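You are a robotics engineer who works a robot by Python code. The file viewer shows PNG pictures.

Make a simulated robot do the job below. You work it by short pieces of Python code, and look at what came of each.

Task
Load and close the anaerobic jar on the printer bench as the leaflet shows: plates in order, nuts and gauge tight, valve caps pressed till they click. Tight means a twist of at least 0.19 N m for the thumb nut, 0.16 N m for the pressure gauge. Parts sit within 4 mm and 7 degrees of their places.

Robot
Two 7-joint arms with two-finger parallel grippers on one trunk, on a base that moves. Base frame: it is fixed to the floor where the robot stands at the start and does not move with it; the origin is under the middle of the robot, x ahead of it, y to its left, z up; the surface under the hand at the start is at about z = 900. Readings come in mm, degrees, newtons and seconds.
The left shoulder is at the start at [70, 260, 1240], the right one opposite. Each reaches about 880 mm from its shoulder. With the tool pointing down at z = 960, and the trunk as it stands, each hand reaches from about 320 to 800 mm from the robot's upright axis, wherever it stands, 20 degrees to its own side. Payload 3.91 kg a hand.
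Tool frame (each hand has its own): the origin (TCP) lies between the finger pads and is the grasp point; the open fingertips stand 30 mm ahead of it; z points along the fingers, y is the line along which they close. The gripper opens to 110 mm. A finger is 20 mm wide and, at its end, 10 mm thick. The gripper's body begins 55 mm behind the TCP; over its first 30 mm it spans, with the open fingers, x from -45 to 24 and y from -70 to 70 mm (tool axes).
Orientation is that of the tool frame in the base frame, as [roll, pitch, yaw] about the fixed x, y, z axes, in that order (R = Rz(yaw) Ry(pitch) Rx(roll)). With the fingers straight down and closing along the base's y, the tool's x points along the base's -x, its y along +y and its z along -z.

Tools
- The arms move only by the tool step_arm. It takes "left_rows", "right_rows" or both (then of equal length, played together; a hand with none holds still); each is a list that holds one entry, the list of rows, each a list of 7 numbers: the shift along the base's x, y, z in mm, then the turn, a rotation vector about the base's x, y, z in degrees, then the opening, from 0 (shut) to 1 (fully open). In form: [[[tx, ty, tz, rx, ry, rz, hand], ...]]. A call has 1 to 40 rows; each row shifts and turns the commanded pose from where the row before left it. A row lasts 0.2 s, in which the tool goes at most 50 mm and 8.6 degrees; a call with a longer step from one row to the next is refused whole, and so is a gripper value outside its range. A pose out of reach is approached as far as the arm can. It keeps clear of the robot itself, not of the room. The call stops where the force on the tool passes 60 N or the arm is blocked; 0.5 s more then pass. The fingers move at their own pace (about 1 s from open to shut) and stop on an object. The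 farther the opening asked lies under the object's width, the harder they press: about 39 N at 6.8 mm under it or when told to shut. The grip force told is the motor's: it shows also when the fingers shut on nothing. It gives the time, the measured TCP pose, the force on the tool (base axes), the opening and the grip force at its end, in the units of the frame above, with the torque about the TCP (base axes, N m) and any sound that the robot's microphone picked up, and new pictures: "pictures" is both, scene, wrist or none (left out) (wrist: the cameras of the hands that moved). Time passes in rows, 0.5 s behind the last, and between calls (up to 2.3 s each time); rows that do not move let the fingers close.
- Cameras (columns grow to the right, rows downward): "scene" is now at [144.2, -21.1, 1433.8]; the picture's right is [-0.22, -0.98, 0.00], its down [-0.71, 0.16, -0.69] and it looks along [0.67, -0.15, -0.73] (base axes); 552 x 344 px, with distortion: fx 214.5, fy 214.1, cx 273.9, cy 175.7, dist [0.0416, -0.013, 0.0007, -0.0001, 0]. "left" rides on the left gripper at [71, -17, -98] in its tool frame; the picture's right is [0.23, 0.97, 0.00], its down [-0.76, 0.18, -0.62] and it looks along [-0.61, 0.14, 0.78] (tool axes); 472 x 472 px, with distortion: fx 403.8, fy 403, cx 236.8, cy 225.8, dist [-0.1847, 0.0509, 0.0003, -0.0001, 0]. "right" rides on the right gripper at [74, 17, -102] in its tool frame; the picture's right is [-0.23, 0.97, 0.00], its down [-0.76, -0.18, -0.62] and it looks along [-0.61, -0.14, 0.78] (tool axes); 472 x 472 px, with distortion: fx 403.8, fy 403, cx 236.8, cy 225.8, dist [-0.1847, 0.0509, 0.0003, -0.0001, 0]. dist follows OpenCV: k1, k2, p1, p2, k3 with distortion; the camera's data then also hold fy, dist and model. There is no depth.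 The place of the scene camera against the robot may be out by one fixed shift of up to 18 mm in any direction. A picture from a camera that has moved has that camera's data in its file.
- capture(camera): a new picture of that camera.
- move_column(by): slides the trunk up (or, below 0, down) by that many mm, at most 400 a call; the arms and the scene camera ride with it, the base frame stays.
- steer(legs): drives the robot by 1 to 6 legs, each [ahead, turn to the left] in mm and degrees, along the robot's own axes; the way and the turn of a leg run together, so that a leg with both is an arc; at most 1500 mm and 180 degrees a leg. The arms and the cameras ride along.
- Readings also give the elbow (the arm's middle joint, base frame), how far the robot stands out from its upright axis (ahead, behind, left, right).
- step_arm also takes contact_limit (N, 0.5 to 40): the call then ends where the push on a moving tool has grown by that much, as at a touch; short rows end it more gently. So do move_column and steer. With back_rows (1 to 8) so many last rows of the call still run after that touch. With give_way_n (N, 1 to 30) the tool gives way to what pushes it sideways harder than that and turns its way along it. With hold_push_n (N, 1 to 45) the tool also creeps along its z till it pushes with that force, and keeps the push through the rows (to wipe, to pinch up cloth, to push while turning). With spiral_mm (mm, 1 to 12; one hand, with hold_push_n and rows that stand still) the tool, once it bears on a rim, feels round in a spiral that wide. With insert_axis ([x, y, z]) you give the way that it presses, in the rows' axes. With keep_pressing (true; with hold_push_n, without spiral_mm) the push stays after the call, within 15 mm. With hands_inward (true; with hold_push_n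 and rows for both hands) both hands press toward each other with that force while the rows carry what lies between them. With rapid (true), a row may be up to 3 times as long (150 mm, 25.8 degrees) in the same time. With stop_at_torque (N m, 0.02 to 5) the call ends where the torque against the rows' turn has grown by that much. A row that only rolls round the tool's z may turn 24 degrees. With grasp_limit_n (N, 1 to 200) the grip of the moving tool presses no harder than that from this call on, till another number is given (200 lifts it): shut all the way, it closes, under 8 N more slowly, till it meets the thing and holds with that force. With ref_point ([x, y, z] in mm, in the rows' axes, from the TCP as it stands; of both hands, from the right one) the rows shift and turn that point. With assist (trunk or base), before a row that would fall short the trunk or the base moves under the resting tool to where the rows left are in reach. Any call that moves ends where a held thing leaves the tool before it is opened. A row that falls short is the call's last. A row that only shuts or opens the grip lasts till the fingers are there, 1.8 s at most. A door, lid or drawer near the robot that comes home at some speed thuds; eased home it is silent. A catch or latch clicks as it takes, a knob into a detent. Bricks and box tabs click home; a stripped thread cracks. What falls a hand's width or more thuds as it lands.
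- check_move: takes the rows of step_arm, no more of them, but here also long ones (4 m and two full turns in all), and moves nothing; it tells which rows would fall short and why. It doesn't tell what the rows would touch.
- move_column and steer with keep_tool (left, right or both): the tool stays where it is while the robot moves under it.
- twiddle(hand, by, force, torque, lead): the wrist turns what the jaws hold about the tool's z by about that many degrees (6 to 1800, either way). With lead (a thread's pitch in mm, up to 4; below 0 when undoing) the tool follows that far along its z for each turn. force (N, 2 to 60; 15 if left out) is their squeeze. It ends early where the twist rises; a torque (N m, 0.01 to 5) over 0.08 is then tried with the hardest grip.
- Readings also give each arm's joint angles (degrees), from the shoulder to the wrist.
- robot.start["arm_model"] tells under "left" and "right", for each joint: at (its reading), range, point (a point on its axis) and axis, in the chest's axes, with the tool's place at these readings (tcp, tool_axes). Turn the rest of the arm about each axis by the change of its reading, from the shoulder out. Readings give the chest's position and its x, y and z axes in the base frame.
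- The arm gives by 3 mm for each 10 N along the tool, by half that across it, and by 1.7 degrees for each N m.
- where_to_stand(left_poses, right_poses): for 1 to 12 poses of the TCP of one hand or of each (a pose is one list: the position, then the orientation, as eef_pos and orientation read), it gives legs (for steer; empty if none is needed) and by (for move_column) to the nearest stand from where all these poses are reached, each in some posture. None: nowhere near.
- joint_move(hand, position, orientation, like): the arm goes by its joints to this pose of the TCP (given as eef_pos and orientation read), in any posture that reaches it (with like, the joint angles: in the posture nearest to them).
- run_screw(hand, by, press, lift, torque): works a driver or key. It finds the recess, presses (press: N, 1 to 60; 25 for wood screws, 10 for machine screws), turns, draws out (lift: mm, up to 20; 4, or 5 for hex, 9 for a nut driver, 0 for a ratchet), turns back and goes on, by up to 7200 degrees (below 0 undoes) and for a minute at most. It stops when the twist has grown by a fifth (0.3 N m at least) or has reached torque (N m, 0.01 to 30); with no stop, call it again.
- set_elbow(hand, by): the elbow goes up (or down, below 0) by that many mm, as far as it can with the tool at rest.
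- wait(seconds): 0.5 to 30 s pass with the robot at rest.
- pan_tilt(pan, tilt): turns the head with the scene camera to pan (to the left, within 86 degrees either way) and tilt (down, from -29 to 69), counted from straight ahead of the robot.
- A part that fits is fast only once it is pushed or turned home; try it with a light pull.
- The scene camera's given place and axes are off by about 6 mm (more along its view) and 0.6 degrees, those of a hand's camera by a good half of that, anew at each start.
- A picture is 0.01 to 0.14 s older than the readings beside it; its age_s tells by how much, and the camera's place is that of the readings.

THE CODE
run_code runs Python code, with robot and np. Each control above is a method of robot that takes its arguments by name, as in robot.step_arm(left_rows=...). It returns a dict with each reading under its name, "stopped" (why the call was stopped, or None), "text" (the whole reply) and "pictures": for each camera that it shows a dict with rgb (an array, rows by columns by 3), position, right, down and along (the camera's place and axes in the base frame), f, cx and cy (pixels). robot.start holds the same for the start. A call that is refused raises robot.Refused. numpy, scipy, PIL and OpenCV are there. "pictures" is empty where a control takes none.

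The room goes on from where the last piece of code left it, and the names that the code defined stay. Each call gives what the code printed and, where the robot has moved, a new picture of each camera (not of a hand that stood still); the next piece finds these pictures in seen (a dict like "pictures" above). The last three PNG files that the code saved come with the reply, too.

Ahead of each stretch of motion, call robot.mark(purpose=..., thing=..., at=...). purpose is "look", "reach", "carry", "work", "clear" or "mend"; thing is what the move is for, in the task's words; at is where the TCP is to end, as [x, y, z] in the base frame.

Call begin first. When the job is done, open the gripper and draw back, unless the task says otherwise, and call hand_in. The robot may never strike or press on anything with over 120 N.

Request:
begin()

```text
The code runs in /workdir/runs/start0.
time: 0.0
left_eef_pos: [305.6, 87.5, 1203.1]
left_orientation: [180.0, 0.0, 180.0]
left_wrist_force: [-0.1, -0.2, 0.9]
left_wrist_torque: [-0.01, 0.03, -0.01]
left_finger_gap: 110.3
left_gripper_force: 0.1
left_joint angles: [135.3, 16.3, -87.0, 134.6, -65.7, 40.6, -141.3]
left_elbow: [332.4, 336.3, 1502.9]
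right_eef_pos: [335.2, -194.8, 1234.3]
right_orientation: [180.0, 0.1, 180.0]
right_wrist_force: [0.2, 0.2, -0.2]
right_wrist_torque: [0.0, 0.02, 0.03]
right_finger_gap: 109.8
right_gripper_force: 0.0
right_joint angles: [142.2, 33.6, -95.3, 135.0, -73.1, 47.0, -163.3]
right_elbow: [274.2, -444.5, 1499.3]
trunk travel left (down, up): [-750.0, 190.0]
robot x, y, heading: [1.6, -1.1, -0.0]
stands out: [412.0, 284.0, 406.0, 510.0]
chest position: [0.2, 0.7, 1240.4]
chest axes: [[1.0, 0.0, -0.0001], [0.0, 1.0, 0.0001], [0.0001, -0.0001, 1.0]]
head pan, tilt: [-12.6, 46.6]
at 0 s; pictures: scene, right, left
```

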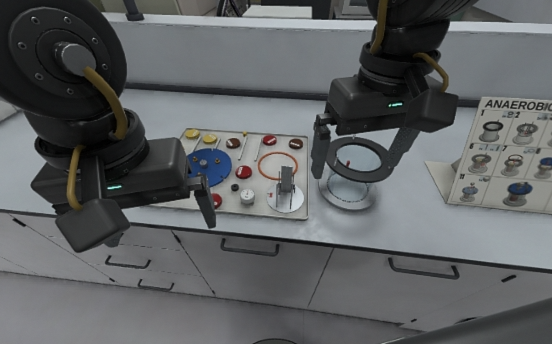

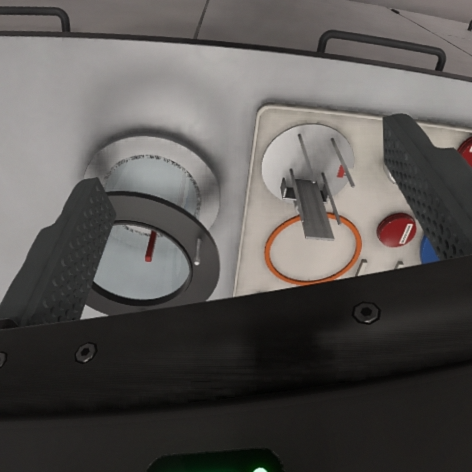

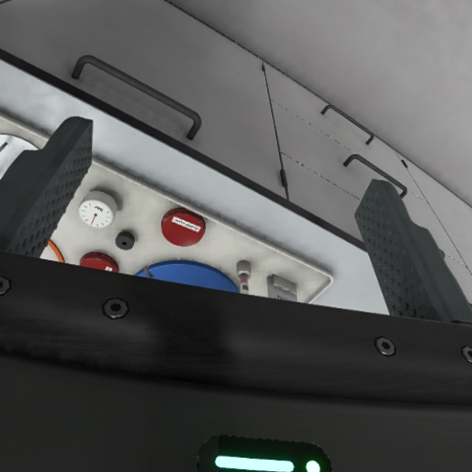

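```python
import cv2, os, json
from PIL import Image
print(os.getcwd())
print(robot.start.keys())
for k,v in robot.start['pictures'].items():
    print(k,{a:b for a,b in v.items() if a!='rgb'})
print(robot.start['arm_model'])
def save(p,name,scale=3,crop=None):
    im=p['rgb'] if isinstance(p,dict) else p
    im=np.asarray(im)
    if crop is not None:
        x0,y0,x1,y1=crop
        im=im[y0:y1,x0:x1]
    im=cv2.resize(im,None,fx=scale,fy=scale,interpolation=cv2.INTER_CUBIC)
    Image.fromarray(im).save(name)
P0=robot.start['pictures']
save(P0['scene'],'s0.png',3)
robot.mark(purpose='look',thing='leaflet',at=[335.2,-194.8,1234.3])
r=robot.pan_tilt(pan=-50,tilt=35)
print(r['text'])
S1=r['pictures']['scene']
save(S1,'s1.png',3)
```

```text
/workdir/runs/start0
dict_keys(['stopped', 'text', 'time', 'left_eef_pos', 'left_orientation', 'left_wrist_force', 'left_wrist_torque', 'left_finger_gap', 'left_gripper_force', 'left_joint angles', 'left_elbow', 'right_eef_pos', 'right_orientation', 'right_wrist_force', 'right_wrist_torque', 'right_finger_gap', 'right_gripper_force', 'right_joint angles', 'right_elbow', 'trunk travel left (down, up)', 'robot x, y, heading', 'stands out', 'chest position', 'chest axes', 'head pan, tilt', 'pictures', 'arm_model'])
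scene {'position': array([ 144.2,  -21.1, 1433.8]), 'right': array([-0.2183, -0.9759,  0.    ]), 'down': array([-0.7089,  0.1586, -0.6873]), 'along': array([ 0.6707, -0.15  , -0.7264]), 'f': 214.5, 'cx': 273.9, 'cy': 175.7, 'fy': 214.1, 'dist': array([ 0.0416, -0.013 ,  0.0007, -0.0001,  0.    ]), 'model': 'radial', 'age_s': 0.095}
right {'position': array([ 260.9, -177.3, 1335. ]), 'right': array([0.2264, 0.974 , 0.0013]), 'down': array([ 0.7612, -0.1778,  0.6237]), 'along': array([ 0.6078, -0.1402, -0.7817]), 'f': 403.8, 'cx': 236.8, 'cy': 225.8, 'fy': 403.0, 'dist': array([-1.847e-01,  5.090e-02,  3.000e-04, -1.000e-04,  0.000e+00]), 'model': 'radial', 'age_s': 0.097}
left {'position': array([ 233.8,   68.9, 1303. ]), 'right': array([-0.2273,  0.9738, -0.0013]), 'down': array([0.7625, 0.1788, 0.6218]), 'along': array([ 0.6057,  0.1403, -0.7832]), 'f': 403.8, 'cx': 236.8, 'cy': 225.8, 'fy': 403.0, 'dist': array([-1.847e-01,  5.090e-02,  3.000e-04, -1.000e-04,  0.000e+00]), 'model': 'radial', 'age_s': 0.078}
{'left': {'at': [135.29, 16.26, -87.01, 134.6, -65.73, 40.6, -141.31], 'range': [[-66.0, 170.0], [-23.0, 147.0], [-147.0, 147.0], [2.0, 144.0], [-84.0, 84.0], [-115.0, 115.0], [-172.0, 172.0]], 'point': [[69.8, 187.9, 0.1], [69.8, 260.2, 0.1], [146.5, 292.0, 77.5], [330.3, 336.5, 265.6], [265.0, 117.7, 213.5], [304.4, 86.2, 154.6], [304.4, 86.1, 99.6]], 'axis': [[0.0, -1.0, 0.0001], [-0.7108, 0.0, 0.7034], [-0.6753, -0.28, -0.6823], [0.7201, -0.0501, -0.6921], [-0.5929, 0.4738, -0.6511], [0.6246, 0.7809, -0.0005], [0.0, 0.0007, 1.0]], 'slides': [False, False, False, False, False, False, False], 'tcp': [304.4, 86.0, -35.4], 'tool_axes': [[-1.0, -0.0006, 0.0], [-0.0006, 1.0, -0.0007], [0.0, -0.0007, -1.0]]}, 'right': {'at': [142.16, 33.61, -95.26, 134.96, -73.05, 47.0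, -163.27], 'range': [[-66.0, 170.0], [-23.0, 147.0], [-147.0, 147.0], [2.0, 144.0], [-84.0, 84.0], [-115.0, 115.0], [-172.0, 172.0]], 'point': [[69.8, -187.7, 0.1], [69.8, -260.1, 0.1], [127.8, -322.9, 74.8], [275.8, -443.8, 260.8], [279.7, -210.8, 237.9], [334.1, -194.4, 185.2], [334.2, -194.3, 130.2]], 'axis': [[0.0, -1.0, 0.0001], [0.7899, 0.0, -0.6133], [0.5108, -0.5535, 0.6579], [-0.7554, 0.0764, 0.6508], [0.6515, 0.1945, 0.7333], [-0.2876, 0.9577, 0.0016], [0.0023, 0.0023, -1.0]], 'slides': [False, False, False, False, False, False, False], 'tcp': [334.5, -193.9, -4.8], 'tool_axes': [[-1.0, 0.0002, -0.0023], [0.0002, 1.0, 0.0023], [0.0023, 0.0023, -1.0]]}}
time: 1.4
left_eef_pos: [305.6, 87.5, 1203.1]
left_orientation: [180.0, 0.0, 180.0]
left_wrist_force: [0.0, -0.3, -0.8]
left_wrist_torque: [0.03, 0.0, 0.0]
left_finger_gap: 110.3
left_gripper_force: 0.1
left_joint angles: [135.3, 16.3, -87.0, 134.6, -65.7, 40.6, -141.3]
left_elbow: [332.4, 336.3, 1502.9]
right_eef_pos: [335.2, -194.8, 1234.3]
right_orientation: [180.0, 0.1, 180.0]
right_wrist_force: [-0.8, 0.2, -0.6]
right_wrist_torque: [-0.02, 0.01, 0.02]
right_finger_gap: 109.8
right_gripper_force: 0.0
right_joint angles: [142.2, 33.6, -95.3, 135.0, -73.1, 47.0, -163.3]
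right_elbow: [274.2, -444.5, 1499.3]
trunk travel left (down, up): [-750.0, 190.0]
robot x, y, heading: [1.6, -1.1, -0.0]
stands out: [412.0, 284.0, 406.0, 510.0]
chest position: [0.2, 0.7, 1240.4]
chest axes: [[1.0, 0.0, -0.0002], [0.0, 1.0, 0.0001], [0.0002, -0.0001, 1.0]]
head pan, tilt: [-50.1, 34.9]
at 1 s; pictures: scene, s0.png, s1.png
```

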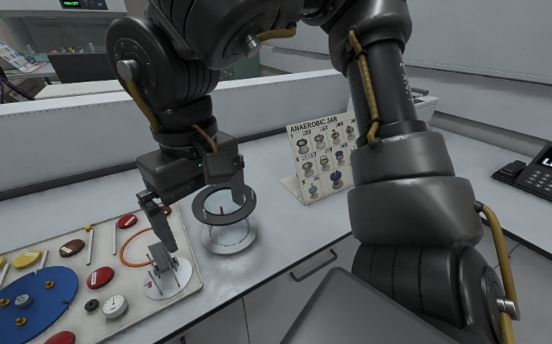

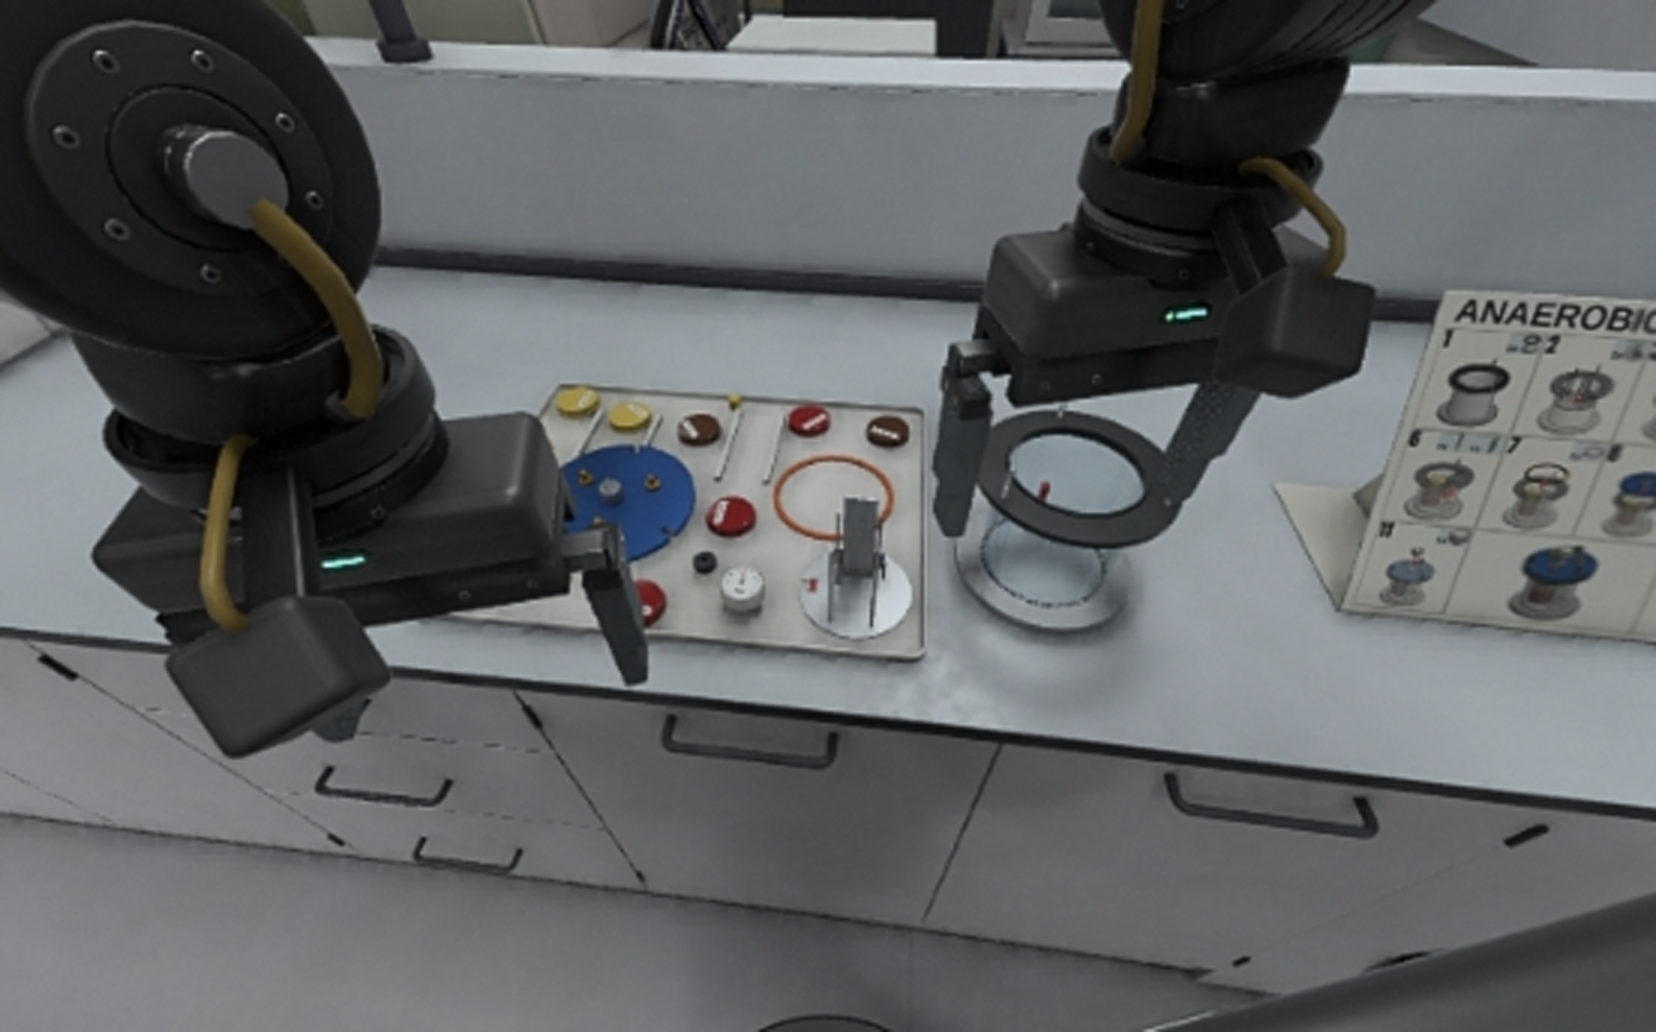

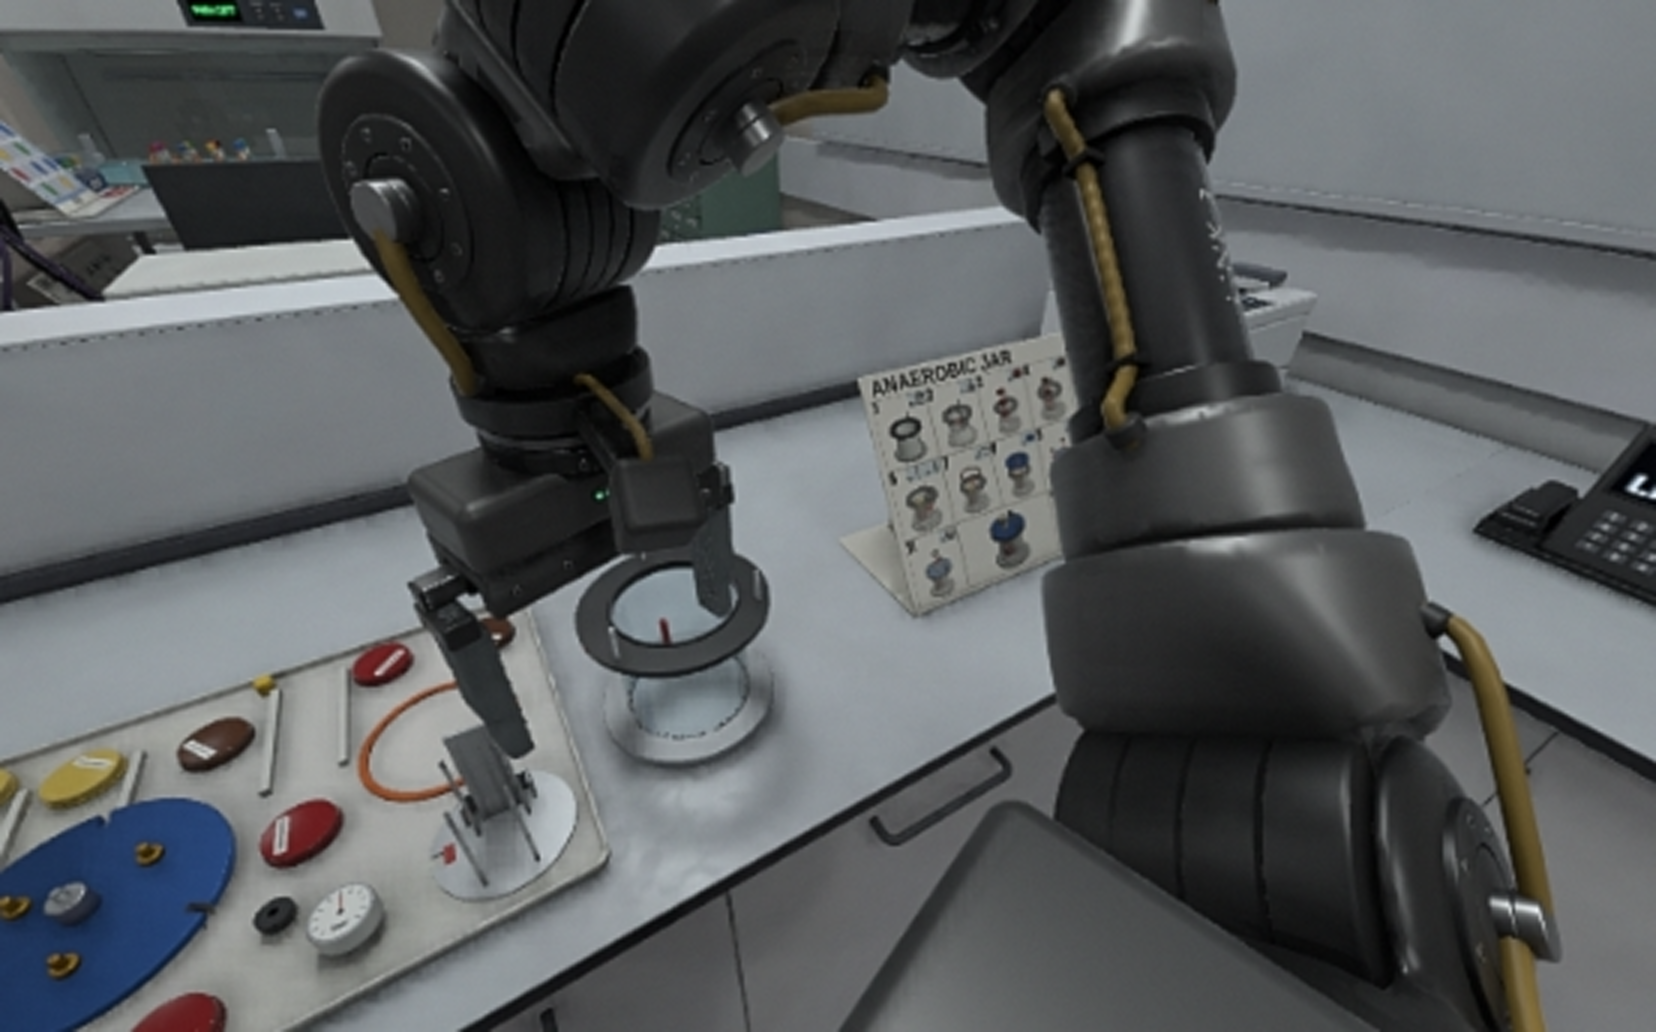

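```python
from scipy.spatial.transform import Rotation as Rot
def Kof(p): return np.array([[p['f'],0,p['cx']],[0,p.get('fy',p['f']),p['cy']],[0,0,1.]])
def Rof(p):
    M=np.array([p['right'],p['down'],p['along']],float)
    u,s,vt=np.linalg.svd(M); return u@vt
def ray(p,u,v):
    n=cv2.undistortPointsIter(np.array([[[u,v]]],float),Kof(p),np.array(p['dist'],float),None,None,(3,100,1e-9))[0,0]
    d=Rof(p).T@np.array([n[0],n[1],1.]); return np.array(p['position'],float),d/np.linalg.norm(d)
def onz(p,u,v,z):
    o,d=ray(p,u,v); return o+d*(z-o[2])/d[2]
def proj(p,X):
    X=np.atleast_2d(np.array(X,float)); c=(X-np.array(p['position']))@Rof(p).T
    uv,_=cv2.projectPoints(c,np.zeros(3),np.zeros(3),Kof(p),np.array(p['dist'],float)); return uv[:,0,:]
def tri(obs):
    A=np.zeros((3,3));b=np.zeros(3);rs=[]
    for p,u,v in obs:
        o,d=ray(p,u,v);M=np.eye(3)-np.outer(d,d);A+=M;b+=M@o;rs.append((o,d))
    X=np.linalg.solve(A,b)
    return X,[round(float(np.linalg.norm(np.cross(X-o,d))),2) for o,d in rs]
np.set_printoptions(precision=1,suppress=True,linewidth=160)
S0=P0['scene']
def s3(u,v,s=3): return ((u+.5)/s-.5,(v+.5)/s-.5)
print('leaf BL',onz(S0,*s3(1340,610),900),onz(S1,*s3(918,614),900))
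print('leaf back',onz(S0,*s3(1275,485),900),onz(S1,*s3(840,540),900))
print('leaf bottom',onz(S0,*s3(1655,642),900),onz(S1,*s3(1050,570),900))
print('TL',tri([(S0,*s3(1447,292)),(S1,*s3(860,377))]))
for z in (1050,1080,1100,1120): print(z,onz(S0,*s3(1447,292),z),onz(S1,*s3(860,377),z),onz(S1,*s3(1060,335),z))
print('tray',onz(S0,*s3(922,658),905),onz(S0,*s3(922,408),905),onz(S0,*s3(558,385),905))
print('jar base',onz(S0,*s3(1042,570),905))
R0=P0['right'];L0=P0['left']
print('gauge',tri([(S0,*s3(742,583)),(L0,96,213)]))
print('nut',tri([(S0,*s3(705,560)),(L0,125,240)]))
print('red',tri([(S0,*s3(731,514)),(R0,397,230)]))
print('ring',tri([(S0,*s3(833,497)),(R0,312,247)]))
print('jar top',tri([(S0,*s3(1075,475)),(R0,136,258)]))
save(R0,'r0.png',3);save(L0,'l0.png',3)
```

```text
leaf BL [ 414.2 -611.9  900. ] [ 415.1 -623.1  900. ]
leaf back [ 588.6 -675.9  900. ] [ 589.8 -684.1  900. ]
leaf bottom [ 319.2 -871.9  900. ] [ 325.7 -814.3  900. ]
TL (array([ 596. , -728.7, 1133.8]), [1.55, 1.55])
1050 [ 718.5 -922.4 1050. ] [ 723.9 -900.6 1050. ] [  557.6 -1308.7  1050. ]
1080 [ 673.6 -851.9 1080. ] [ 679.1 -839.9 1080. ] [  525.1 -1217.8  1080. ]
1100 [ 643.7 -804.9 1100. ] [ 649.2 -799.5 1100. ] [  503.5 -1157.2  1100. ]
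1120 [ 613.8 -758.  1120. ] [ 619.3 -759.1 1120. ] [  481.8 -1096.6  1120. ]
tray [ 446.3 -185.1  905. ] [ 824.4 -312.8  905. ] [988.  175.1 905. ]
jar base [ 521.9 -344.   905. ]
gauge (array([546.5, -30.3, 931.1]), [4.65, 4.65])
nut (array([602.9,   3.1, 908.6]), [5.8, 5.8])
red (array([660.9, -33.2, 909.9]), [8.36, 8.36])
ring (array([ 676.6, -155.9,  896.4]), [8.3, 8.3])
jar top (array([ 507.1, -333.3, 1048.9]), [5.72, 5.72])
at 1 s; pictures: r0.png, l0.png
```

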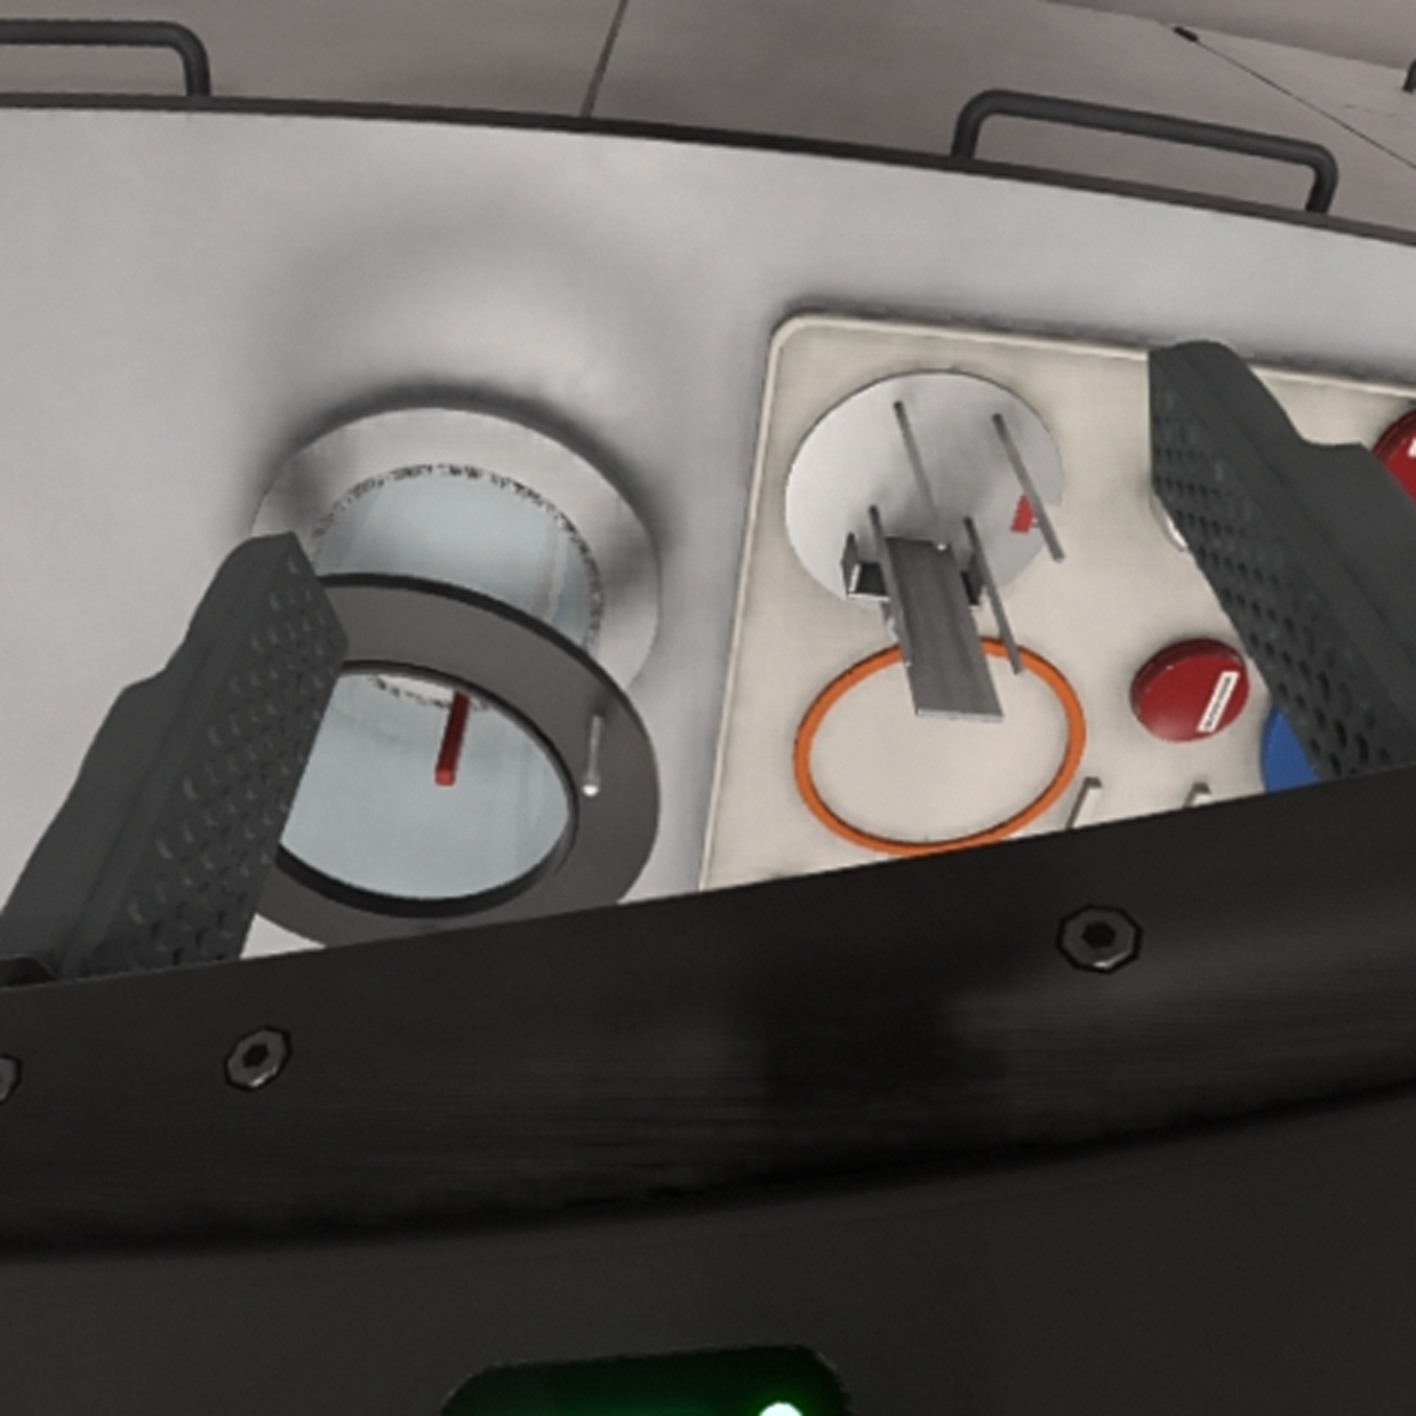

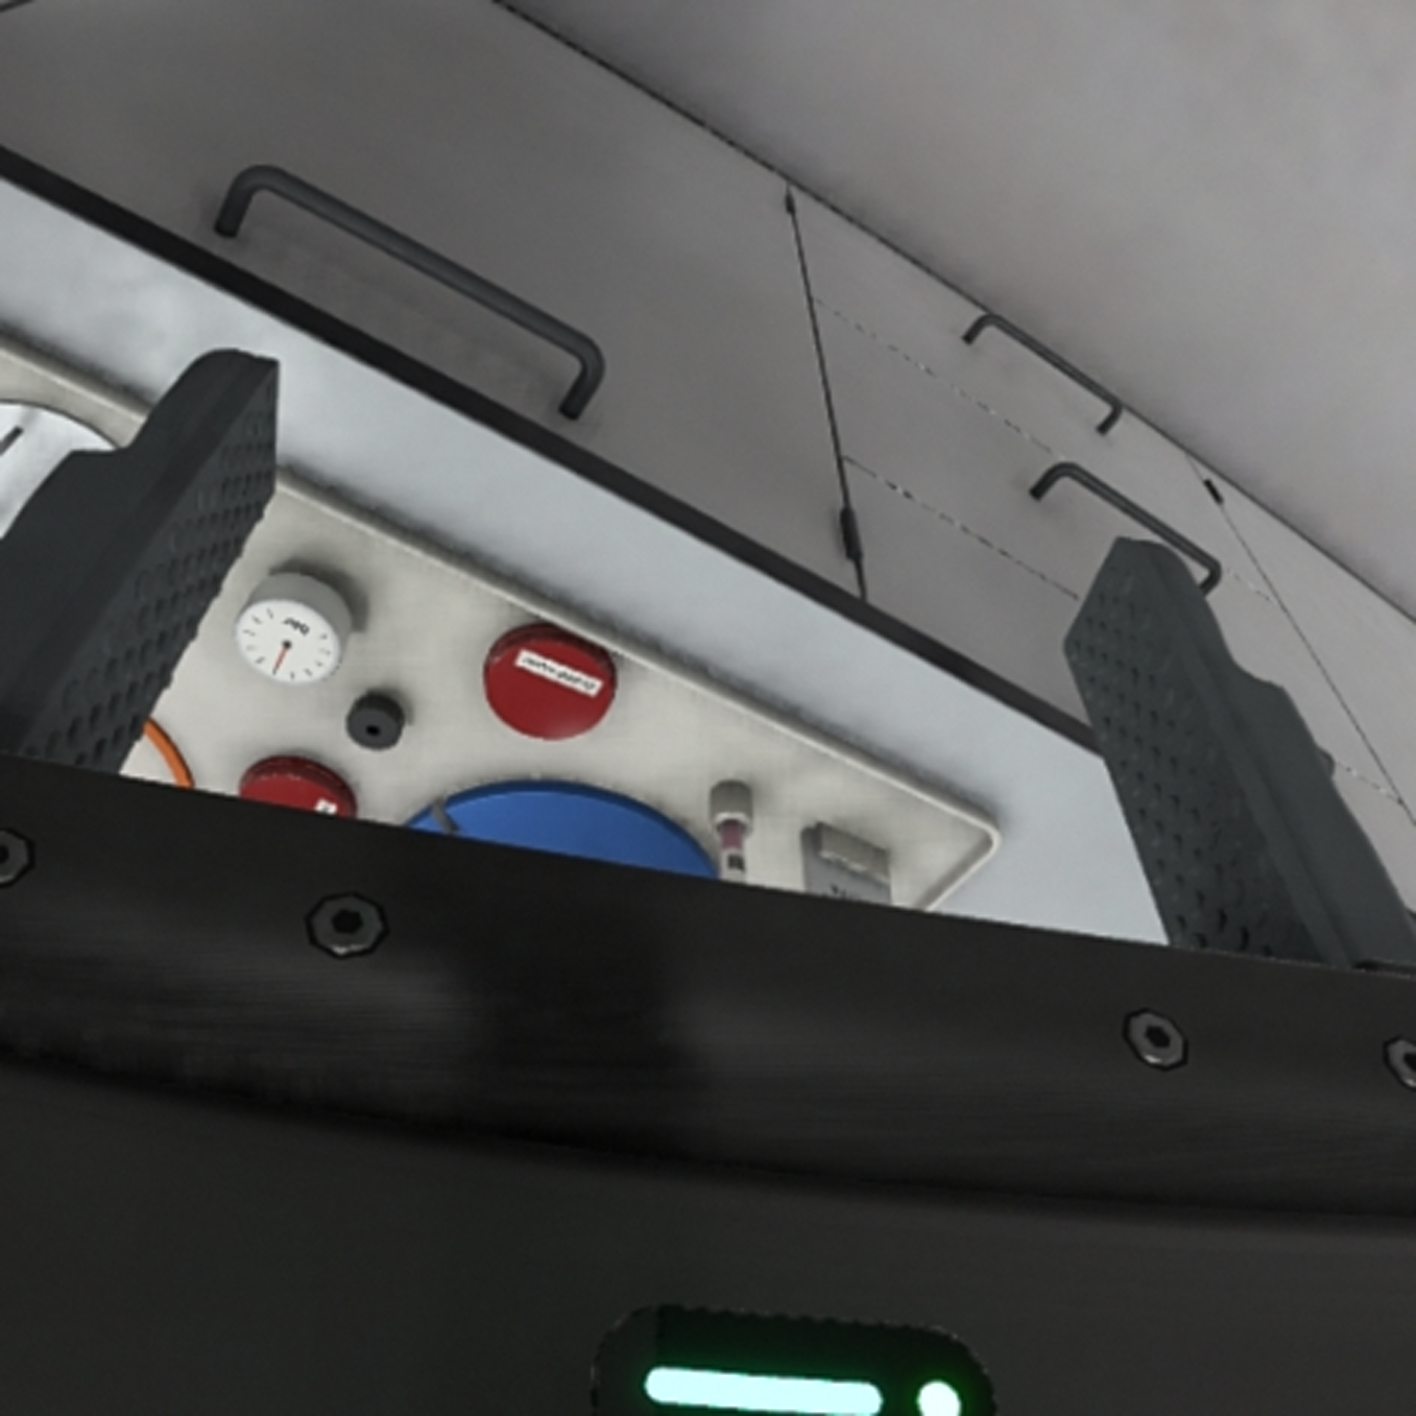

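```python
ST=dict(robot.start)
def upd(r):
    for k,v in r.items():
        if k not in('pictures','text'): ST[k]=v
    return r
def pos(h): return np.array(ST[h+'_eef_pos'],float)
def rot(h): return Rot.from_euler('xyz',ST[h+'_orientation'],degrees=True)
def eul(R): return R.as_euler('xyz',degrees=True)
def down(yaw,tilt=0): # yaw 0: tool x = -base x ; tilt>0: fingers lean forward (along the yaw heading)
    return Rot.from_euler('z',yaw,degrees=True)*Rot.from_euler('y',-tilt,degrees=True)*Rot.from_euler('xyz',[180,0,180],degrees=True)
CAM={}
for h in('left','right'):
    p=P0[h];R=Rot.from_euler('xyz',robot.start[h+'_orientation'],degrees=True).as_matrix()
    CAM[h]=(R.T@(p['position']-np.array(robot.start[h+'_eef_pos'])),Rof(p)@R)
    print(h,CAM[h][0],np.round(CAM[h][1],3).tolist())
def vcam(h,P,R):
    t,M=CAM[h];Rm=R.as_matrix();A=M@Rm.T
    d={k:v for k,v in P0[h].items() if k!='rgb'};d.update(position=np.array(P)+Rm@t,right=A[0],down=A[1],along=A[2]);return d
def lookpose(h,R,T,dist,px=(236,160)):
    c=vcam(h,np.zeros(3),R);o,d=ray(c,*px);return np.array(T)-d*dist-o
from scipy.spatial.transform import Slerp
def mkrows(h,wps,vmax=42,wmax=7.5,start=None,g0=None,ease=True):
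    """wps: list of (pos,Rot or None,grip or None); returns rows of one eased path through them"""
    p0,R0_=(pos(h),rot(h)) if start is None else start
    g=GR[h] if g0 is None else g0
    Ps=[np.array(p0,float)];Rs=[R0_];Gs=[g]
    for w in wps:
        Ps.append(np.array(w[0],float) if w[0] is not None else Ps[-1]);Rs.append(w[1] if len(w)>1 and w[1] is not None else Rs[-1]);Gs.append(w[2] if len(w)>2 and w[2] is not None else Gs[-1])
    rows=[]
    for i in range(1,len(Ps)):
        d=Ps[i]-Ps[i-1];rv=np.degrees((Rs[i]*Rs[i-1].inv()).as_rotvec())
        L=max(np.linalg.norm(d)/vmax,np.linalg.norm(rv)/wmax)
        a=ease and i==1 and L>1;b=ease and i==len(Ps)-1 and L>1
        n=max(1,int(np.ceil(L+0.5*a+0.5*b-1e-6)))
        w=np.ones(n)
        if a and n>1:w[0]=.5
        if b and n>1:w[-1]=.5
        w/=w.sum();c=np.cumsum(w)
        for k in range(n):
            rows.append([*(d*w[k]),*(rv*w[k]),float(Gs[i])])
    return [[float(x) for x in r] for r in rows]
GR={'left':1.0,'right':1.0}
U=np.array([0.945,-0.325,0]);V=np.array([0.325,0.945,0])
BL=np.array([414,-617,900.]);UP=np.array([140,-49,260.]);UP/=np.linalg.norm(UP)
def leaf(a,b): return BL-V*a+UP*b
for yaw,tilt,dist in [(-25,25,370),(-35,25,370),(-45,25,370),(-25,15,370)]:
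    R=down(yaw,tilt);P=lookpose('right',R,leaf(205,150),dist,(236,170))
    c=vcam('right',P,R)
    print(yaw,tilt,P,c['position'],proj(c,[leaf(0,0),leaf(420,0),leaf(0,297),leaf(420,297)]).tolist())
    rows=mkrows('right',[(P,R)])
    print(robot.check_move(right_rows=[rows])['text'])
```

```text
left [ 71.8 -18.6 -99.9] [[0.227, 0.974, 0.001], [-0.763, 0.179, -0.622], [-0.606, 0.14, 0.783]]
right [  74.1   17.5 -100.8] [[-0.226, 0.974, -0.001], [-0.762, -0.178, -0.622], [-0.606, -0.14, 0.783]]
-25 25 [ 255.3 -731.5 1181.5] [ 163.2 -669.2 1241.6] [[415.8837578824807, -47.383409571368645], [19.704602924637754, 90.79934569374564], [497.29049660480746, 279.0308047193072], [81.35811070308364, 353.1870230297244]]
right hand would fall short: row 4, 5, 6, 7, 8, 9, 10, 11, 12, 13, 14 (row 4: joint 4, 7 at its end (1 is at the shoulder); short by 33.0 mm and 2.0 degrees; another posture of the arm reaches the last pose; with assist the robot looks for a place from which the rows are in reach)
-35 25 [ 275.8 -704.9 1181.5] [ 195.9 -627.6 1241.6] [[398.051602756526, -80.6389351852979], [35.90268860724677, 114.53169355687476], [520.8198353994471, 263.0069900752409], [112.17829012416428, 356.2146529838427]]
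right hand would fall short: row 4, 5, 6, 7, 8, 9, 10, 11, 12, 13, 14 (row 4: joint 4, 7 at its end (1 is at the shoulder); short by 11.0 mm and 1.0 degrees; another posture of the arm reaches the last pose; with assist the robot looks for a place from which the rows are in reach)
-45 25 [ 300.6 -682.2 1181.5] [ 235.3 -592.2 1241.6] [[370.0529444150799, -112.21790171322868], [55.21915309250551, 134.37562437671033], [541.1417719436922, 244.81728679628384], [143.0630516842043, 357.7923153288972]]
right hand would fall short: row 5, 6, 7, 8, 9, 10, 11, 12, 13 (row 5: joint 4, 5, 7 at its end (1 is at the shoulder); short by 30.0 mm and 3.0 degrees; another posture of the arm reaches the last pose; with assist the robot looks for a place from which the rows are in reach)
-25 15 [ 281.7 -743.8 1212.3] [ 200.6 -686.6 1290.6] [[407.2064396970343, -31.262486193541633], [33.07085272773324, 100.21644288526781], [510.23680668601406, 278.1829551551911], [68.61230265048246, 363.61851284396823]]
right hand would fall short: row 4, 5, 6, 7, 8, 9, 10, 11, 12, 13, 14, 15 (row 4: joint 5, 7 at its end (1 is at the shoulder); short by 40.0 mm and 2.0 degrees; another posture of the arm reaches the last pose; with assist the robot looks for a place from which the rows are in reach)
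at 1 s; pictures: scene
```

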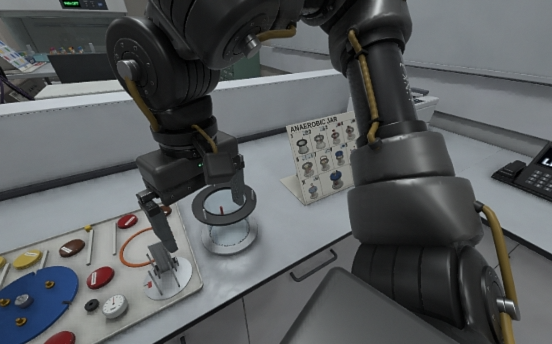

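```python
from scipy.optimize import least_squares
AM=robot.start['arm_model']
def fk(h,q,chest=None,full=False):
    m=AM[h];R=np.eye(3);t=np.zeros(3);pts=[]
    for i in range(7):
        a=np.array(m['axis'][i]);a=a/np.linalg.norm(a);p=np.array(m['point'][i])
        pts.append(R@p+t)
        Ri=Rot.from_rotvec(a*np.radians(q[i]-m['at'][i])).as_matrix()
        t=R@(p-Ri@p)+t;R=R@Ri
    P=R@np.array(m['tcp'])+t;T=R@np.array(m['tool_axes']).T
    if chest is None: C=np.array(ST['chest position']);A=np.array(ST['chest axes']).T
    else: C=np.array([chest[0],chest[1],chest[2]]);A=Rot.from_euler('z',chest[3],degrees=True).as_matrix()
    if full: return C+A@P,Rot.from_matrix(A@T),[C+A@p for p in pts]
    return C+A@P,Rot.from_matrix(A@T)
def ik(h,P,R,q0,chest=None,wreg=0.02,margin=3):
    rg=np.array(AM[h]['range']);lo=rg[:,0]+margin;hi=rg[:,1]-margin
    q0=np.clip(q0,lo+.01,hi-.01)
    def f(q):
        p,r=fk(h,q,chest);return np.r_[p-P,np.degrees((r*R.inv()).as_rotvec())*4,wreg*(q-q0)]
    s=least_squares(f,q0,bounds=(lo,hi),max_nfev=60);return s.x,np.linalg.norm(s.fun[:6])
rng=np.random.default_rng(0)
def postures(h,P,R,chest=None,n=14):
    rg=np.array(AM[h]['range']);out=[]
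    for i in range(n):
        q,e=ik(h,P,R,rng.uniform(rg[:,0],rg[:,1]) if i else np.array(ST[h+'_joint angles']),chest)
        if e<1: out.append((q,fk(h,q,chest,True)[2][3]))
    return out
import time;t=time.time()
for P,R in [((255,-731,1181),down(-25,25)),((515,-340,1100),down(-19)),((515,-340,1100),down(71)),((515,-340,1100),down(161)),((515,-340,1100),down(-109))]:
    print(P,eul(R))
    for q,e in postures('right',np.array(P),R,n=10): print('   ',q,e)
print(time.time()-t)
```

```text
(255, -731, 1181) [180.  25. 155.]
(515, -340, 1100) [180.   0. 161.]
    [-49.5 141.9  47.1 104.8 -67.3  25.9 169. ] [ 320.7 -475.2 1426.8]
    [-49.6 141.8  47.3 104.8 -67.4  25.8 169. ] [ 320.8 -475.4 1426.4]
    [ 128.3  -18.9  127.7  105.9   57.8   28.4 -154. ] [ 369.1 -160.1 1452.2]
(515, -340, 1100) [-180.    0. -109.]
    [ 135.6   33.8 -144.   105.9  -56.7   28.7   81.8] [ 314.7 -455.  1455. ]
    [ 121.5   42.4 -116.2  103.   -81.    21.3   76. ] [ 331.3 -494.  1384.8]
    [136.2 -11.7 144.  107.4  38.4  32.1 110.5] [ 347.1 -200.1 1493.1]
    [-46.7 144.   41.3 105.4 -61.9  27.4  80.4] [ 317.5 -465.3 1441.7]
(515, -340, 1100) [-180.    0.  -19.]
    [ 121.5   42.4 -116.2  103.   -81.    21.3  -14. ] [ 331.4 -493.9 1384.8]
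    [-46.7 144.   41.3 105.4 -61.8  27.4  -9.6] [ 317.4 -465.3 1441.8]
    [ 121.5   42.4 -116.2  103.   -81.    21.3  -14. ] [ 331.4 -493.9 1384.8]
    [132.6 -15.6 136.1 106.7  48.1  30.5  23.3] [ 357.8 -178.4 1474.4]
(515, -340, 1100) [180.   0.  71.]
    [ 121.7   42.4 -116.4  103.1  -80.8   21.3 -104. ] [ 331.1 -493.8 1385.4]
    [ 121.5   42.4 -116.2  103.1  -81.    21.3 -104. ] [ 331.3 -494.  1384.8]
    [126.5 -20.  124.4 105.5  61.4  27.5 -63.1] [ 373.3 -154.  1443. ]
    [ 121.5   42.4 -116.2  103.1  -81.    21.3 -104. ] [ 331.3 -494.  1384.8]
    [126.5 -20.  124.4 105.5  61.4  27.5 -63.1] [ 373.4 -154.  1443. ]
5.240523815155029
at 1 s; pictures: none, as the robot has not moved
```

```python
NRM=np.cross(-V,UP);NRM/=np.linalg.norm(NRM);print(NRM*100)
def aimpose(h,C,T,roll,px=(236,160)):
    d=np.array(T,float)-C;d/=np.linalg.norm(d)
    R=down(np.degrees(np.arctan2(d[1],d[0])))
    o,d0=ray(vcam(h,np.zeros(3),R),*px)
    ax=np.cross(d0,d);R=Rot.from_rotvec(ax/np.linalg.norm(ax)*np.arccos(d0@d))*R
    R=Rot.from_rotvec(d*np.radians(roll))*R
    return C-R.apply(CAM[h][0]),R
def chk(h,rows):
    return robot.check_move(**{h+'_rows':[rows]})['text']
for roll in (-60,-30,0,30,60,90,120,150,180):
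    T=leaf(170,150);P,R=aimpose('right',T+NRM*330,T,roll,(236,170))
    q,e=ik('right',P,R,np.array(ST['right_joint angles']))
    rows=mkrows('right',[(P,R)])
    print(roll,P,R.apply([0,0,100]),q,round(e,1),len(rows),chk('right',rows)[:150])
```

```text
[-82.1  28.2  49.6]
-60 [ 268.8 -735.6 1139.6] [ 42.8 -56.2 -70.8] [ 134.6   34.  -144.   141.   -81.     3.2 -169. ] 374.0 15 right hand would fall short: row 3, 4, 5, 6, 7, 8, 9, 10, 11, 12, 13, 14, 15 (row 3: joint 4, 5, 7 at its end (1 is at the shoulder); short by 31.0 mm
-30 [ 268.9 -742.  1143.2] [ 42.6 -33.4 -84.1] [ 139.    55.5 -144.   141.   -81.   -14.8 -169. ] 341.4 15 right hand would fall short: row 3, 4, 5, 6, 7, 8, 9, 10, 11, 12, 13, 14, 15 (row 3: joint 4, 5, 7 at its end (1 is at the shoulder); short by 12.0 mm
0 [ 266.8 -749.1 1143.8] [ 50.   -8.2 -86.2] [ 113.    87.8 -144.   132.5  -81.   -84.7 -169. ] 297.1 15 right hand would fall short: row 3, 4, 5, 6, 7, 8, 9, 10, 11, 12, 13, 14, 15 (row 3: joint 4, 7 at its end (1 is at the shoulder); short by 4.0 mm and
30 [ 263.1 -754.9 1141.1] [ 62.9  12.7 -76.7] [ 147.2   88.3 -144.   122.   -81.   -41.2 -169. ] 287.5 15 right hand would fall short: row 4, 5, 6, 7, 8, 9, 10, 11, 12, 13, 14, 15 (row 4: joint 1, 4, 7 at its end (1 is at the shoulder); short by 31.0 mm an
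60 [ 258.9 -757.9 1135.8] [ 77.9  23.6 -58.1] [  16.7  122.6  -95.    80.3   59.6   43.7 -169. ] 0.1 15 right hand would fall short: row 3, 4, 5, 6, 7, 8, 9, 10, 11, 12, 13, 14, 15 (row 3: joint 1, 4 at its end (1 is at the shoulder); short by 6.0 mm and
90 [ 255.2 -757.4 1129.4] [ 91.   21.7 -35.3] [  64.1  125.   -99.8   87.2   17.6   50.1 -169. ] 0.0 16 right hand would fall short: row 3, 4, 5, 6, 7, 9, 10, 11, 12, 13, 14, 15, 16 (row 3: joint 1, 4 at its end (1 is at the shoulder); short by 8.0 mm an
120 [ 253.1 -753.3 1123.6] [ 98.7   7.5 -14.5] [ 108.7  133.3  -98.2   93.2  -27.8   38.7 -169. ] 0.0 20 right hand would fall short: row 4, 5, 6, 7, 8, 9, 12, 13, 14, 15, 16, 17, 18, 19, 20 (row 4: joint 1, 4 at its end (1 is at the shoulder); short by 2
150 [ 253.1 -746.9 1119.9] [ 98.8 -15.2  -1.2] [ 146.   142.8  -89.1  101.   -59.3   14.5 -155.8] 0.0 23 right hand would fall short: row 4, 5, 6, 7, 8, 9 (row 4: joint 1, 4 at its end (1 is at the shoulder); short by 9.0 mm and 3.0 degrees; another postu
180 [ 255.2 -739.8 1119.4] [ 91.5 -40.4   0.9] [  81.   -20.  -144.   141.   -81.    49.3 -169. ] 556.1 24 right hand would fall short: row 2, 3, 4, 5, 6, 7, 8, 9, 10, 11, 12, 13, 14, 15, 16, 17, 18, 19, 20, 21, 22, 23, 24 (row 2: joint 5, 7 at its end (1 i
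at 1 s; pictures: scene
```

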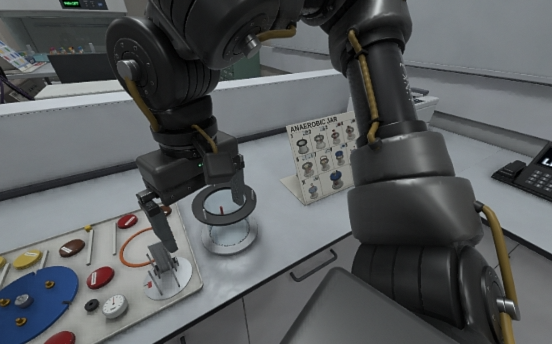

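```python
def curve(h,ctrl,R1,g=None,vmax=40,wmax=7.0,start=None,rs=(0,1),gs=0.0):
    """Bezier path from the present pose over control points; eased; the turn runs over the part rs of the way"""
    p0,R0_=(pos(h),rot(h)) if start is None else start
    C=np.array([p0]+[np.array(c,float) for c in ctrl]);n=len(C)-1
    from math import comb
    s=np.linspace(0,1,400);B=np.array([comb(n,i)*s**i*(1-s)**(n-i) for i in range(n+1)]).T@C
    if R1 is None: rv=np.zeros(3)
    elif isinstance(R1,Rot): rv=np.degrees((R1*R0_.inv()).as_rotvec())
    else: rv=np.array(R1,float)
    f=np.clip((s-rs[0])/(rs[1]-rs[0]),0,1)
    dl=np.maximum(np.linalg.norm(np.diff(B,axis=0),axis=1)/vmax,np.diff(f)*np.linalg.norm(rv)/wmax)+1e-9
    L=np.r_[0,np.cumsum(dl)];N=max(1,int(np.ceil(L[-1]+(1.0 if L[-1]>1.5 else 0))))
    w=np.ones(N)
    if N>2: w[0]=w[-1]=.5
    c=np.r_[0,np.cumsum(w)]/w.sum()*L[-1]
    Pk=np.array([np.interp(c,L,B[:,i]) for i in range(3)]).T;fk_=np.interp(c,L,f)
    g1=GR[h] if g is None else g
    return [[float(x) for x in (*(Pk[k+1]-Pk[k]),*(rv*(fk_[k+1]-fk_[k])),g1 if k>=gs*N else GR[h])] for k in range(N)]
for roll in (60,90,120,150):
  for mid in [(480,-480,1260),(560,-520,1280)]:
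    T=leaf(170,150);P,R=aimpose('right',T+NRM*330,T,roll,(236,170))
    rows=curve('right',[mid,P],R)
    print(roll,mid,len(rows),chk('right',rows)[:250])
```

```text
60 (480, -480, 1260) 17 right hand would fall short: row 3, 4, 5, 6, 7, 8, 9, 10, 11, 12, 13, 14, 15, 16, 17 (row 3: joint 5, 7 at its end (1 is at the shoulder); short by 19.0 mm and 2.0 degrees; another posture of the arm reaches the last pose; with assist the robot looks
60 (560, -520, 1280) 18 right hand would fall short: row 3, 4, 5, 6, 7, 8, 9, 10, 11, 12, 13, 14, 15, 16, 17, 18 (row 3: joint 7 at its end (1 is at the shoulder); short by 40.0 mm and 4.0 degrees; another posture of the arm reaches the last pose; with assist the robot look
90 (480, -480, 1260) 17 right hand would fall short: row 4, 5, 6, 7, 8, 9, 10, 11, 12, 13, 14, 15, 16, 17 (row 4: joint 5, 7 at its end (1 is at the shoulder); short by 30.0 mm and 5.0 degrees; another posture of the arm reaches the last pose; with assist the robot looks fo
90 (560, -520, 1280) 18 right hand would fall short: row 3, 4, 5, 6, 7, 8, 9, 10, 11, 12, 13, 14, 15, 16, 17, 18 (row 3: joint 7 at its end (1 is at the shoulder); short by 29.0 mm and 4.0 degrees; another posture of the arm reaches the last pose; with assist the robot look
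120 (480, -480, 1260) 21 right hand would fall short: row 7, 8, 9, 10, 11, 12, 13, 14, 15, 16, 17, 18, 19, 20, 21 (row 7: joint 1, 7 at its end (1 is at the shoulder); short by 29.0 mm and 6.0 degrees; another posture of the arm reaches the last pose; with assist the robot l
120 (560, -520, 1280) 21 right hand would fall short: row 4, 5, 6, 7, 8, 9, 10, 11, 13, 14, 15, 16, 17, 18, 19, 20, 21 (row 4: joint 1, 3, 7 at its end (1 is at the shoulder); short by 25.0 mm and 4.0 degrees; another posture of the arm reaches the last pose; with assist the
150 (480, -480, 1260) 25 every row is in reach
150 (560, -520, 1280) 25 right hand would fall short: row 7, 9, 11 (row 7: joint 1, 7 at its end (1 is at the shoulder); short by 11.0 mm and 2.0 degrees; another posture of the arm reaches the last pose; with assist the robot looks for a place from which the rows are in rea
at 1 s; pictures: scene
```

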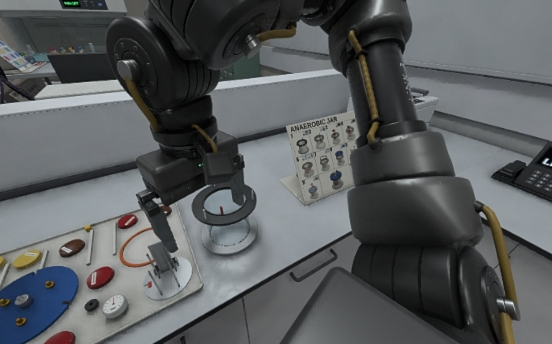

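```python
LOG=[]
def brief(r,hs=('left','right')):
    s=f"t={r.get('time')} stopped={r['stopped']}"
    for h in hs:
        s+=f"\n {h}: pos {r[h+'_eef_pos']} ori {r[h+'_orientation']} F {r[h+'_wrist_force']} T {r[h+'_wrist_torque']} gap {r[h+'_finger_gap']} gf {r[h+'_gripper_force']} q {r[h+'_joint angles']}"
    known=('time','left_','right_','trunk travel','robot x','stands out','chest','head pan')
    ex=[l for l in r['text'].split('\n') if l.strip() and not l.startswith(known)]
    s+=f"\n chest {r['chest position']} base {r['robot x, y, heading']}"
    print(s+''.join('\n  >> '+l for l in ex))
def step(h,rows,pictures=None,quiet=False,**kw):
    a={h+'_rows':[rows]}
    if pictures: a['pictures']=pictures
    r=upd(robot.step_arm(**a,**kw));GR[h]=rows[-1][6];LOG.append(r)
    if not quiet: brief(r,(h,))
    return r
T=leaf(170,150);P,R=aimpose('right',T+NRM*330,T,150,(236,170))
rows=curve('right',[(480,-480,1260),P],R)
robot.mark(purpose='look',thing='leaflet',at=P.tolist())
r=step('right',rows,'both')
LF1=r['pictures']['right'];save(LF1,'lf1.png',3)
```

```text
t=7.0 stopped=None
 right: pos [252.5, -745.4, 1120.3] ori [91.2, -58.9, 80.3] F [0.0, 0.4, 0.0] T [-0.02, -0.04, 0.0] gap 109.8 gf 0.1 q [143.2, 143.1, -90.3, 101.8, -55.7, 15.7, -154.6]
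 chest [0.1, 0.6, 1240.5] base [1.6, -1.1, -0.0]
  >> right joints allow a turn about the tool's z of: [330.0, -20.0]
at 7 s; pictures: scene, right, lf1.png
```

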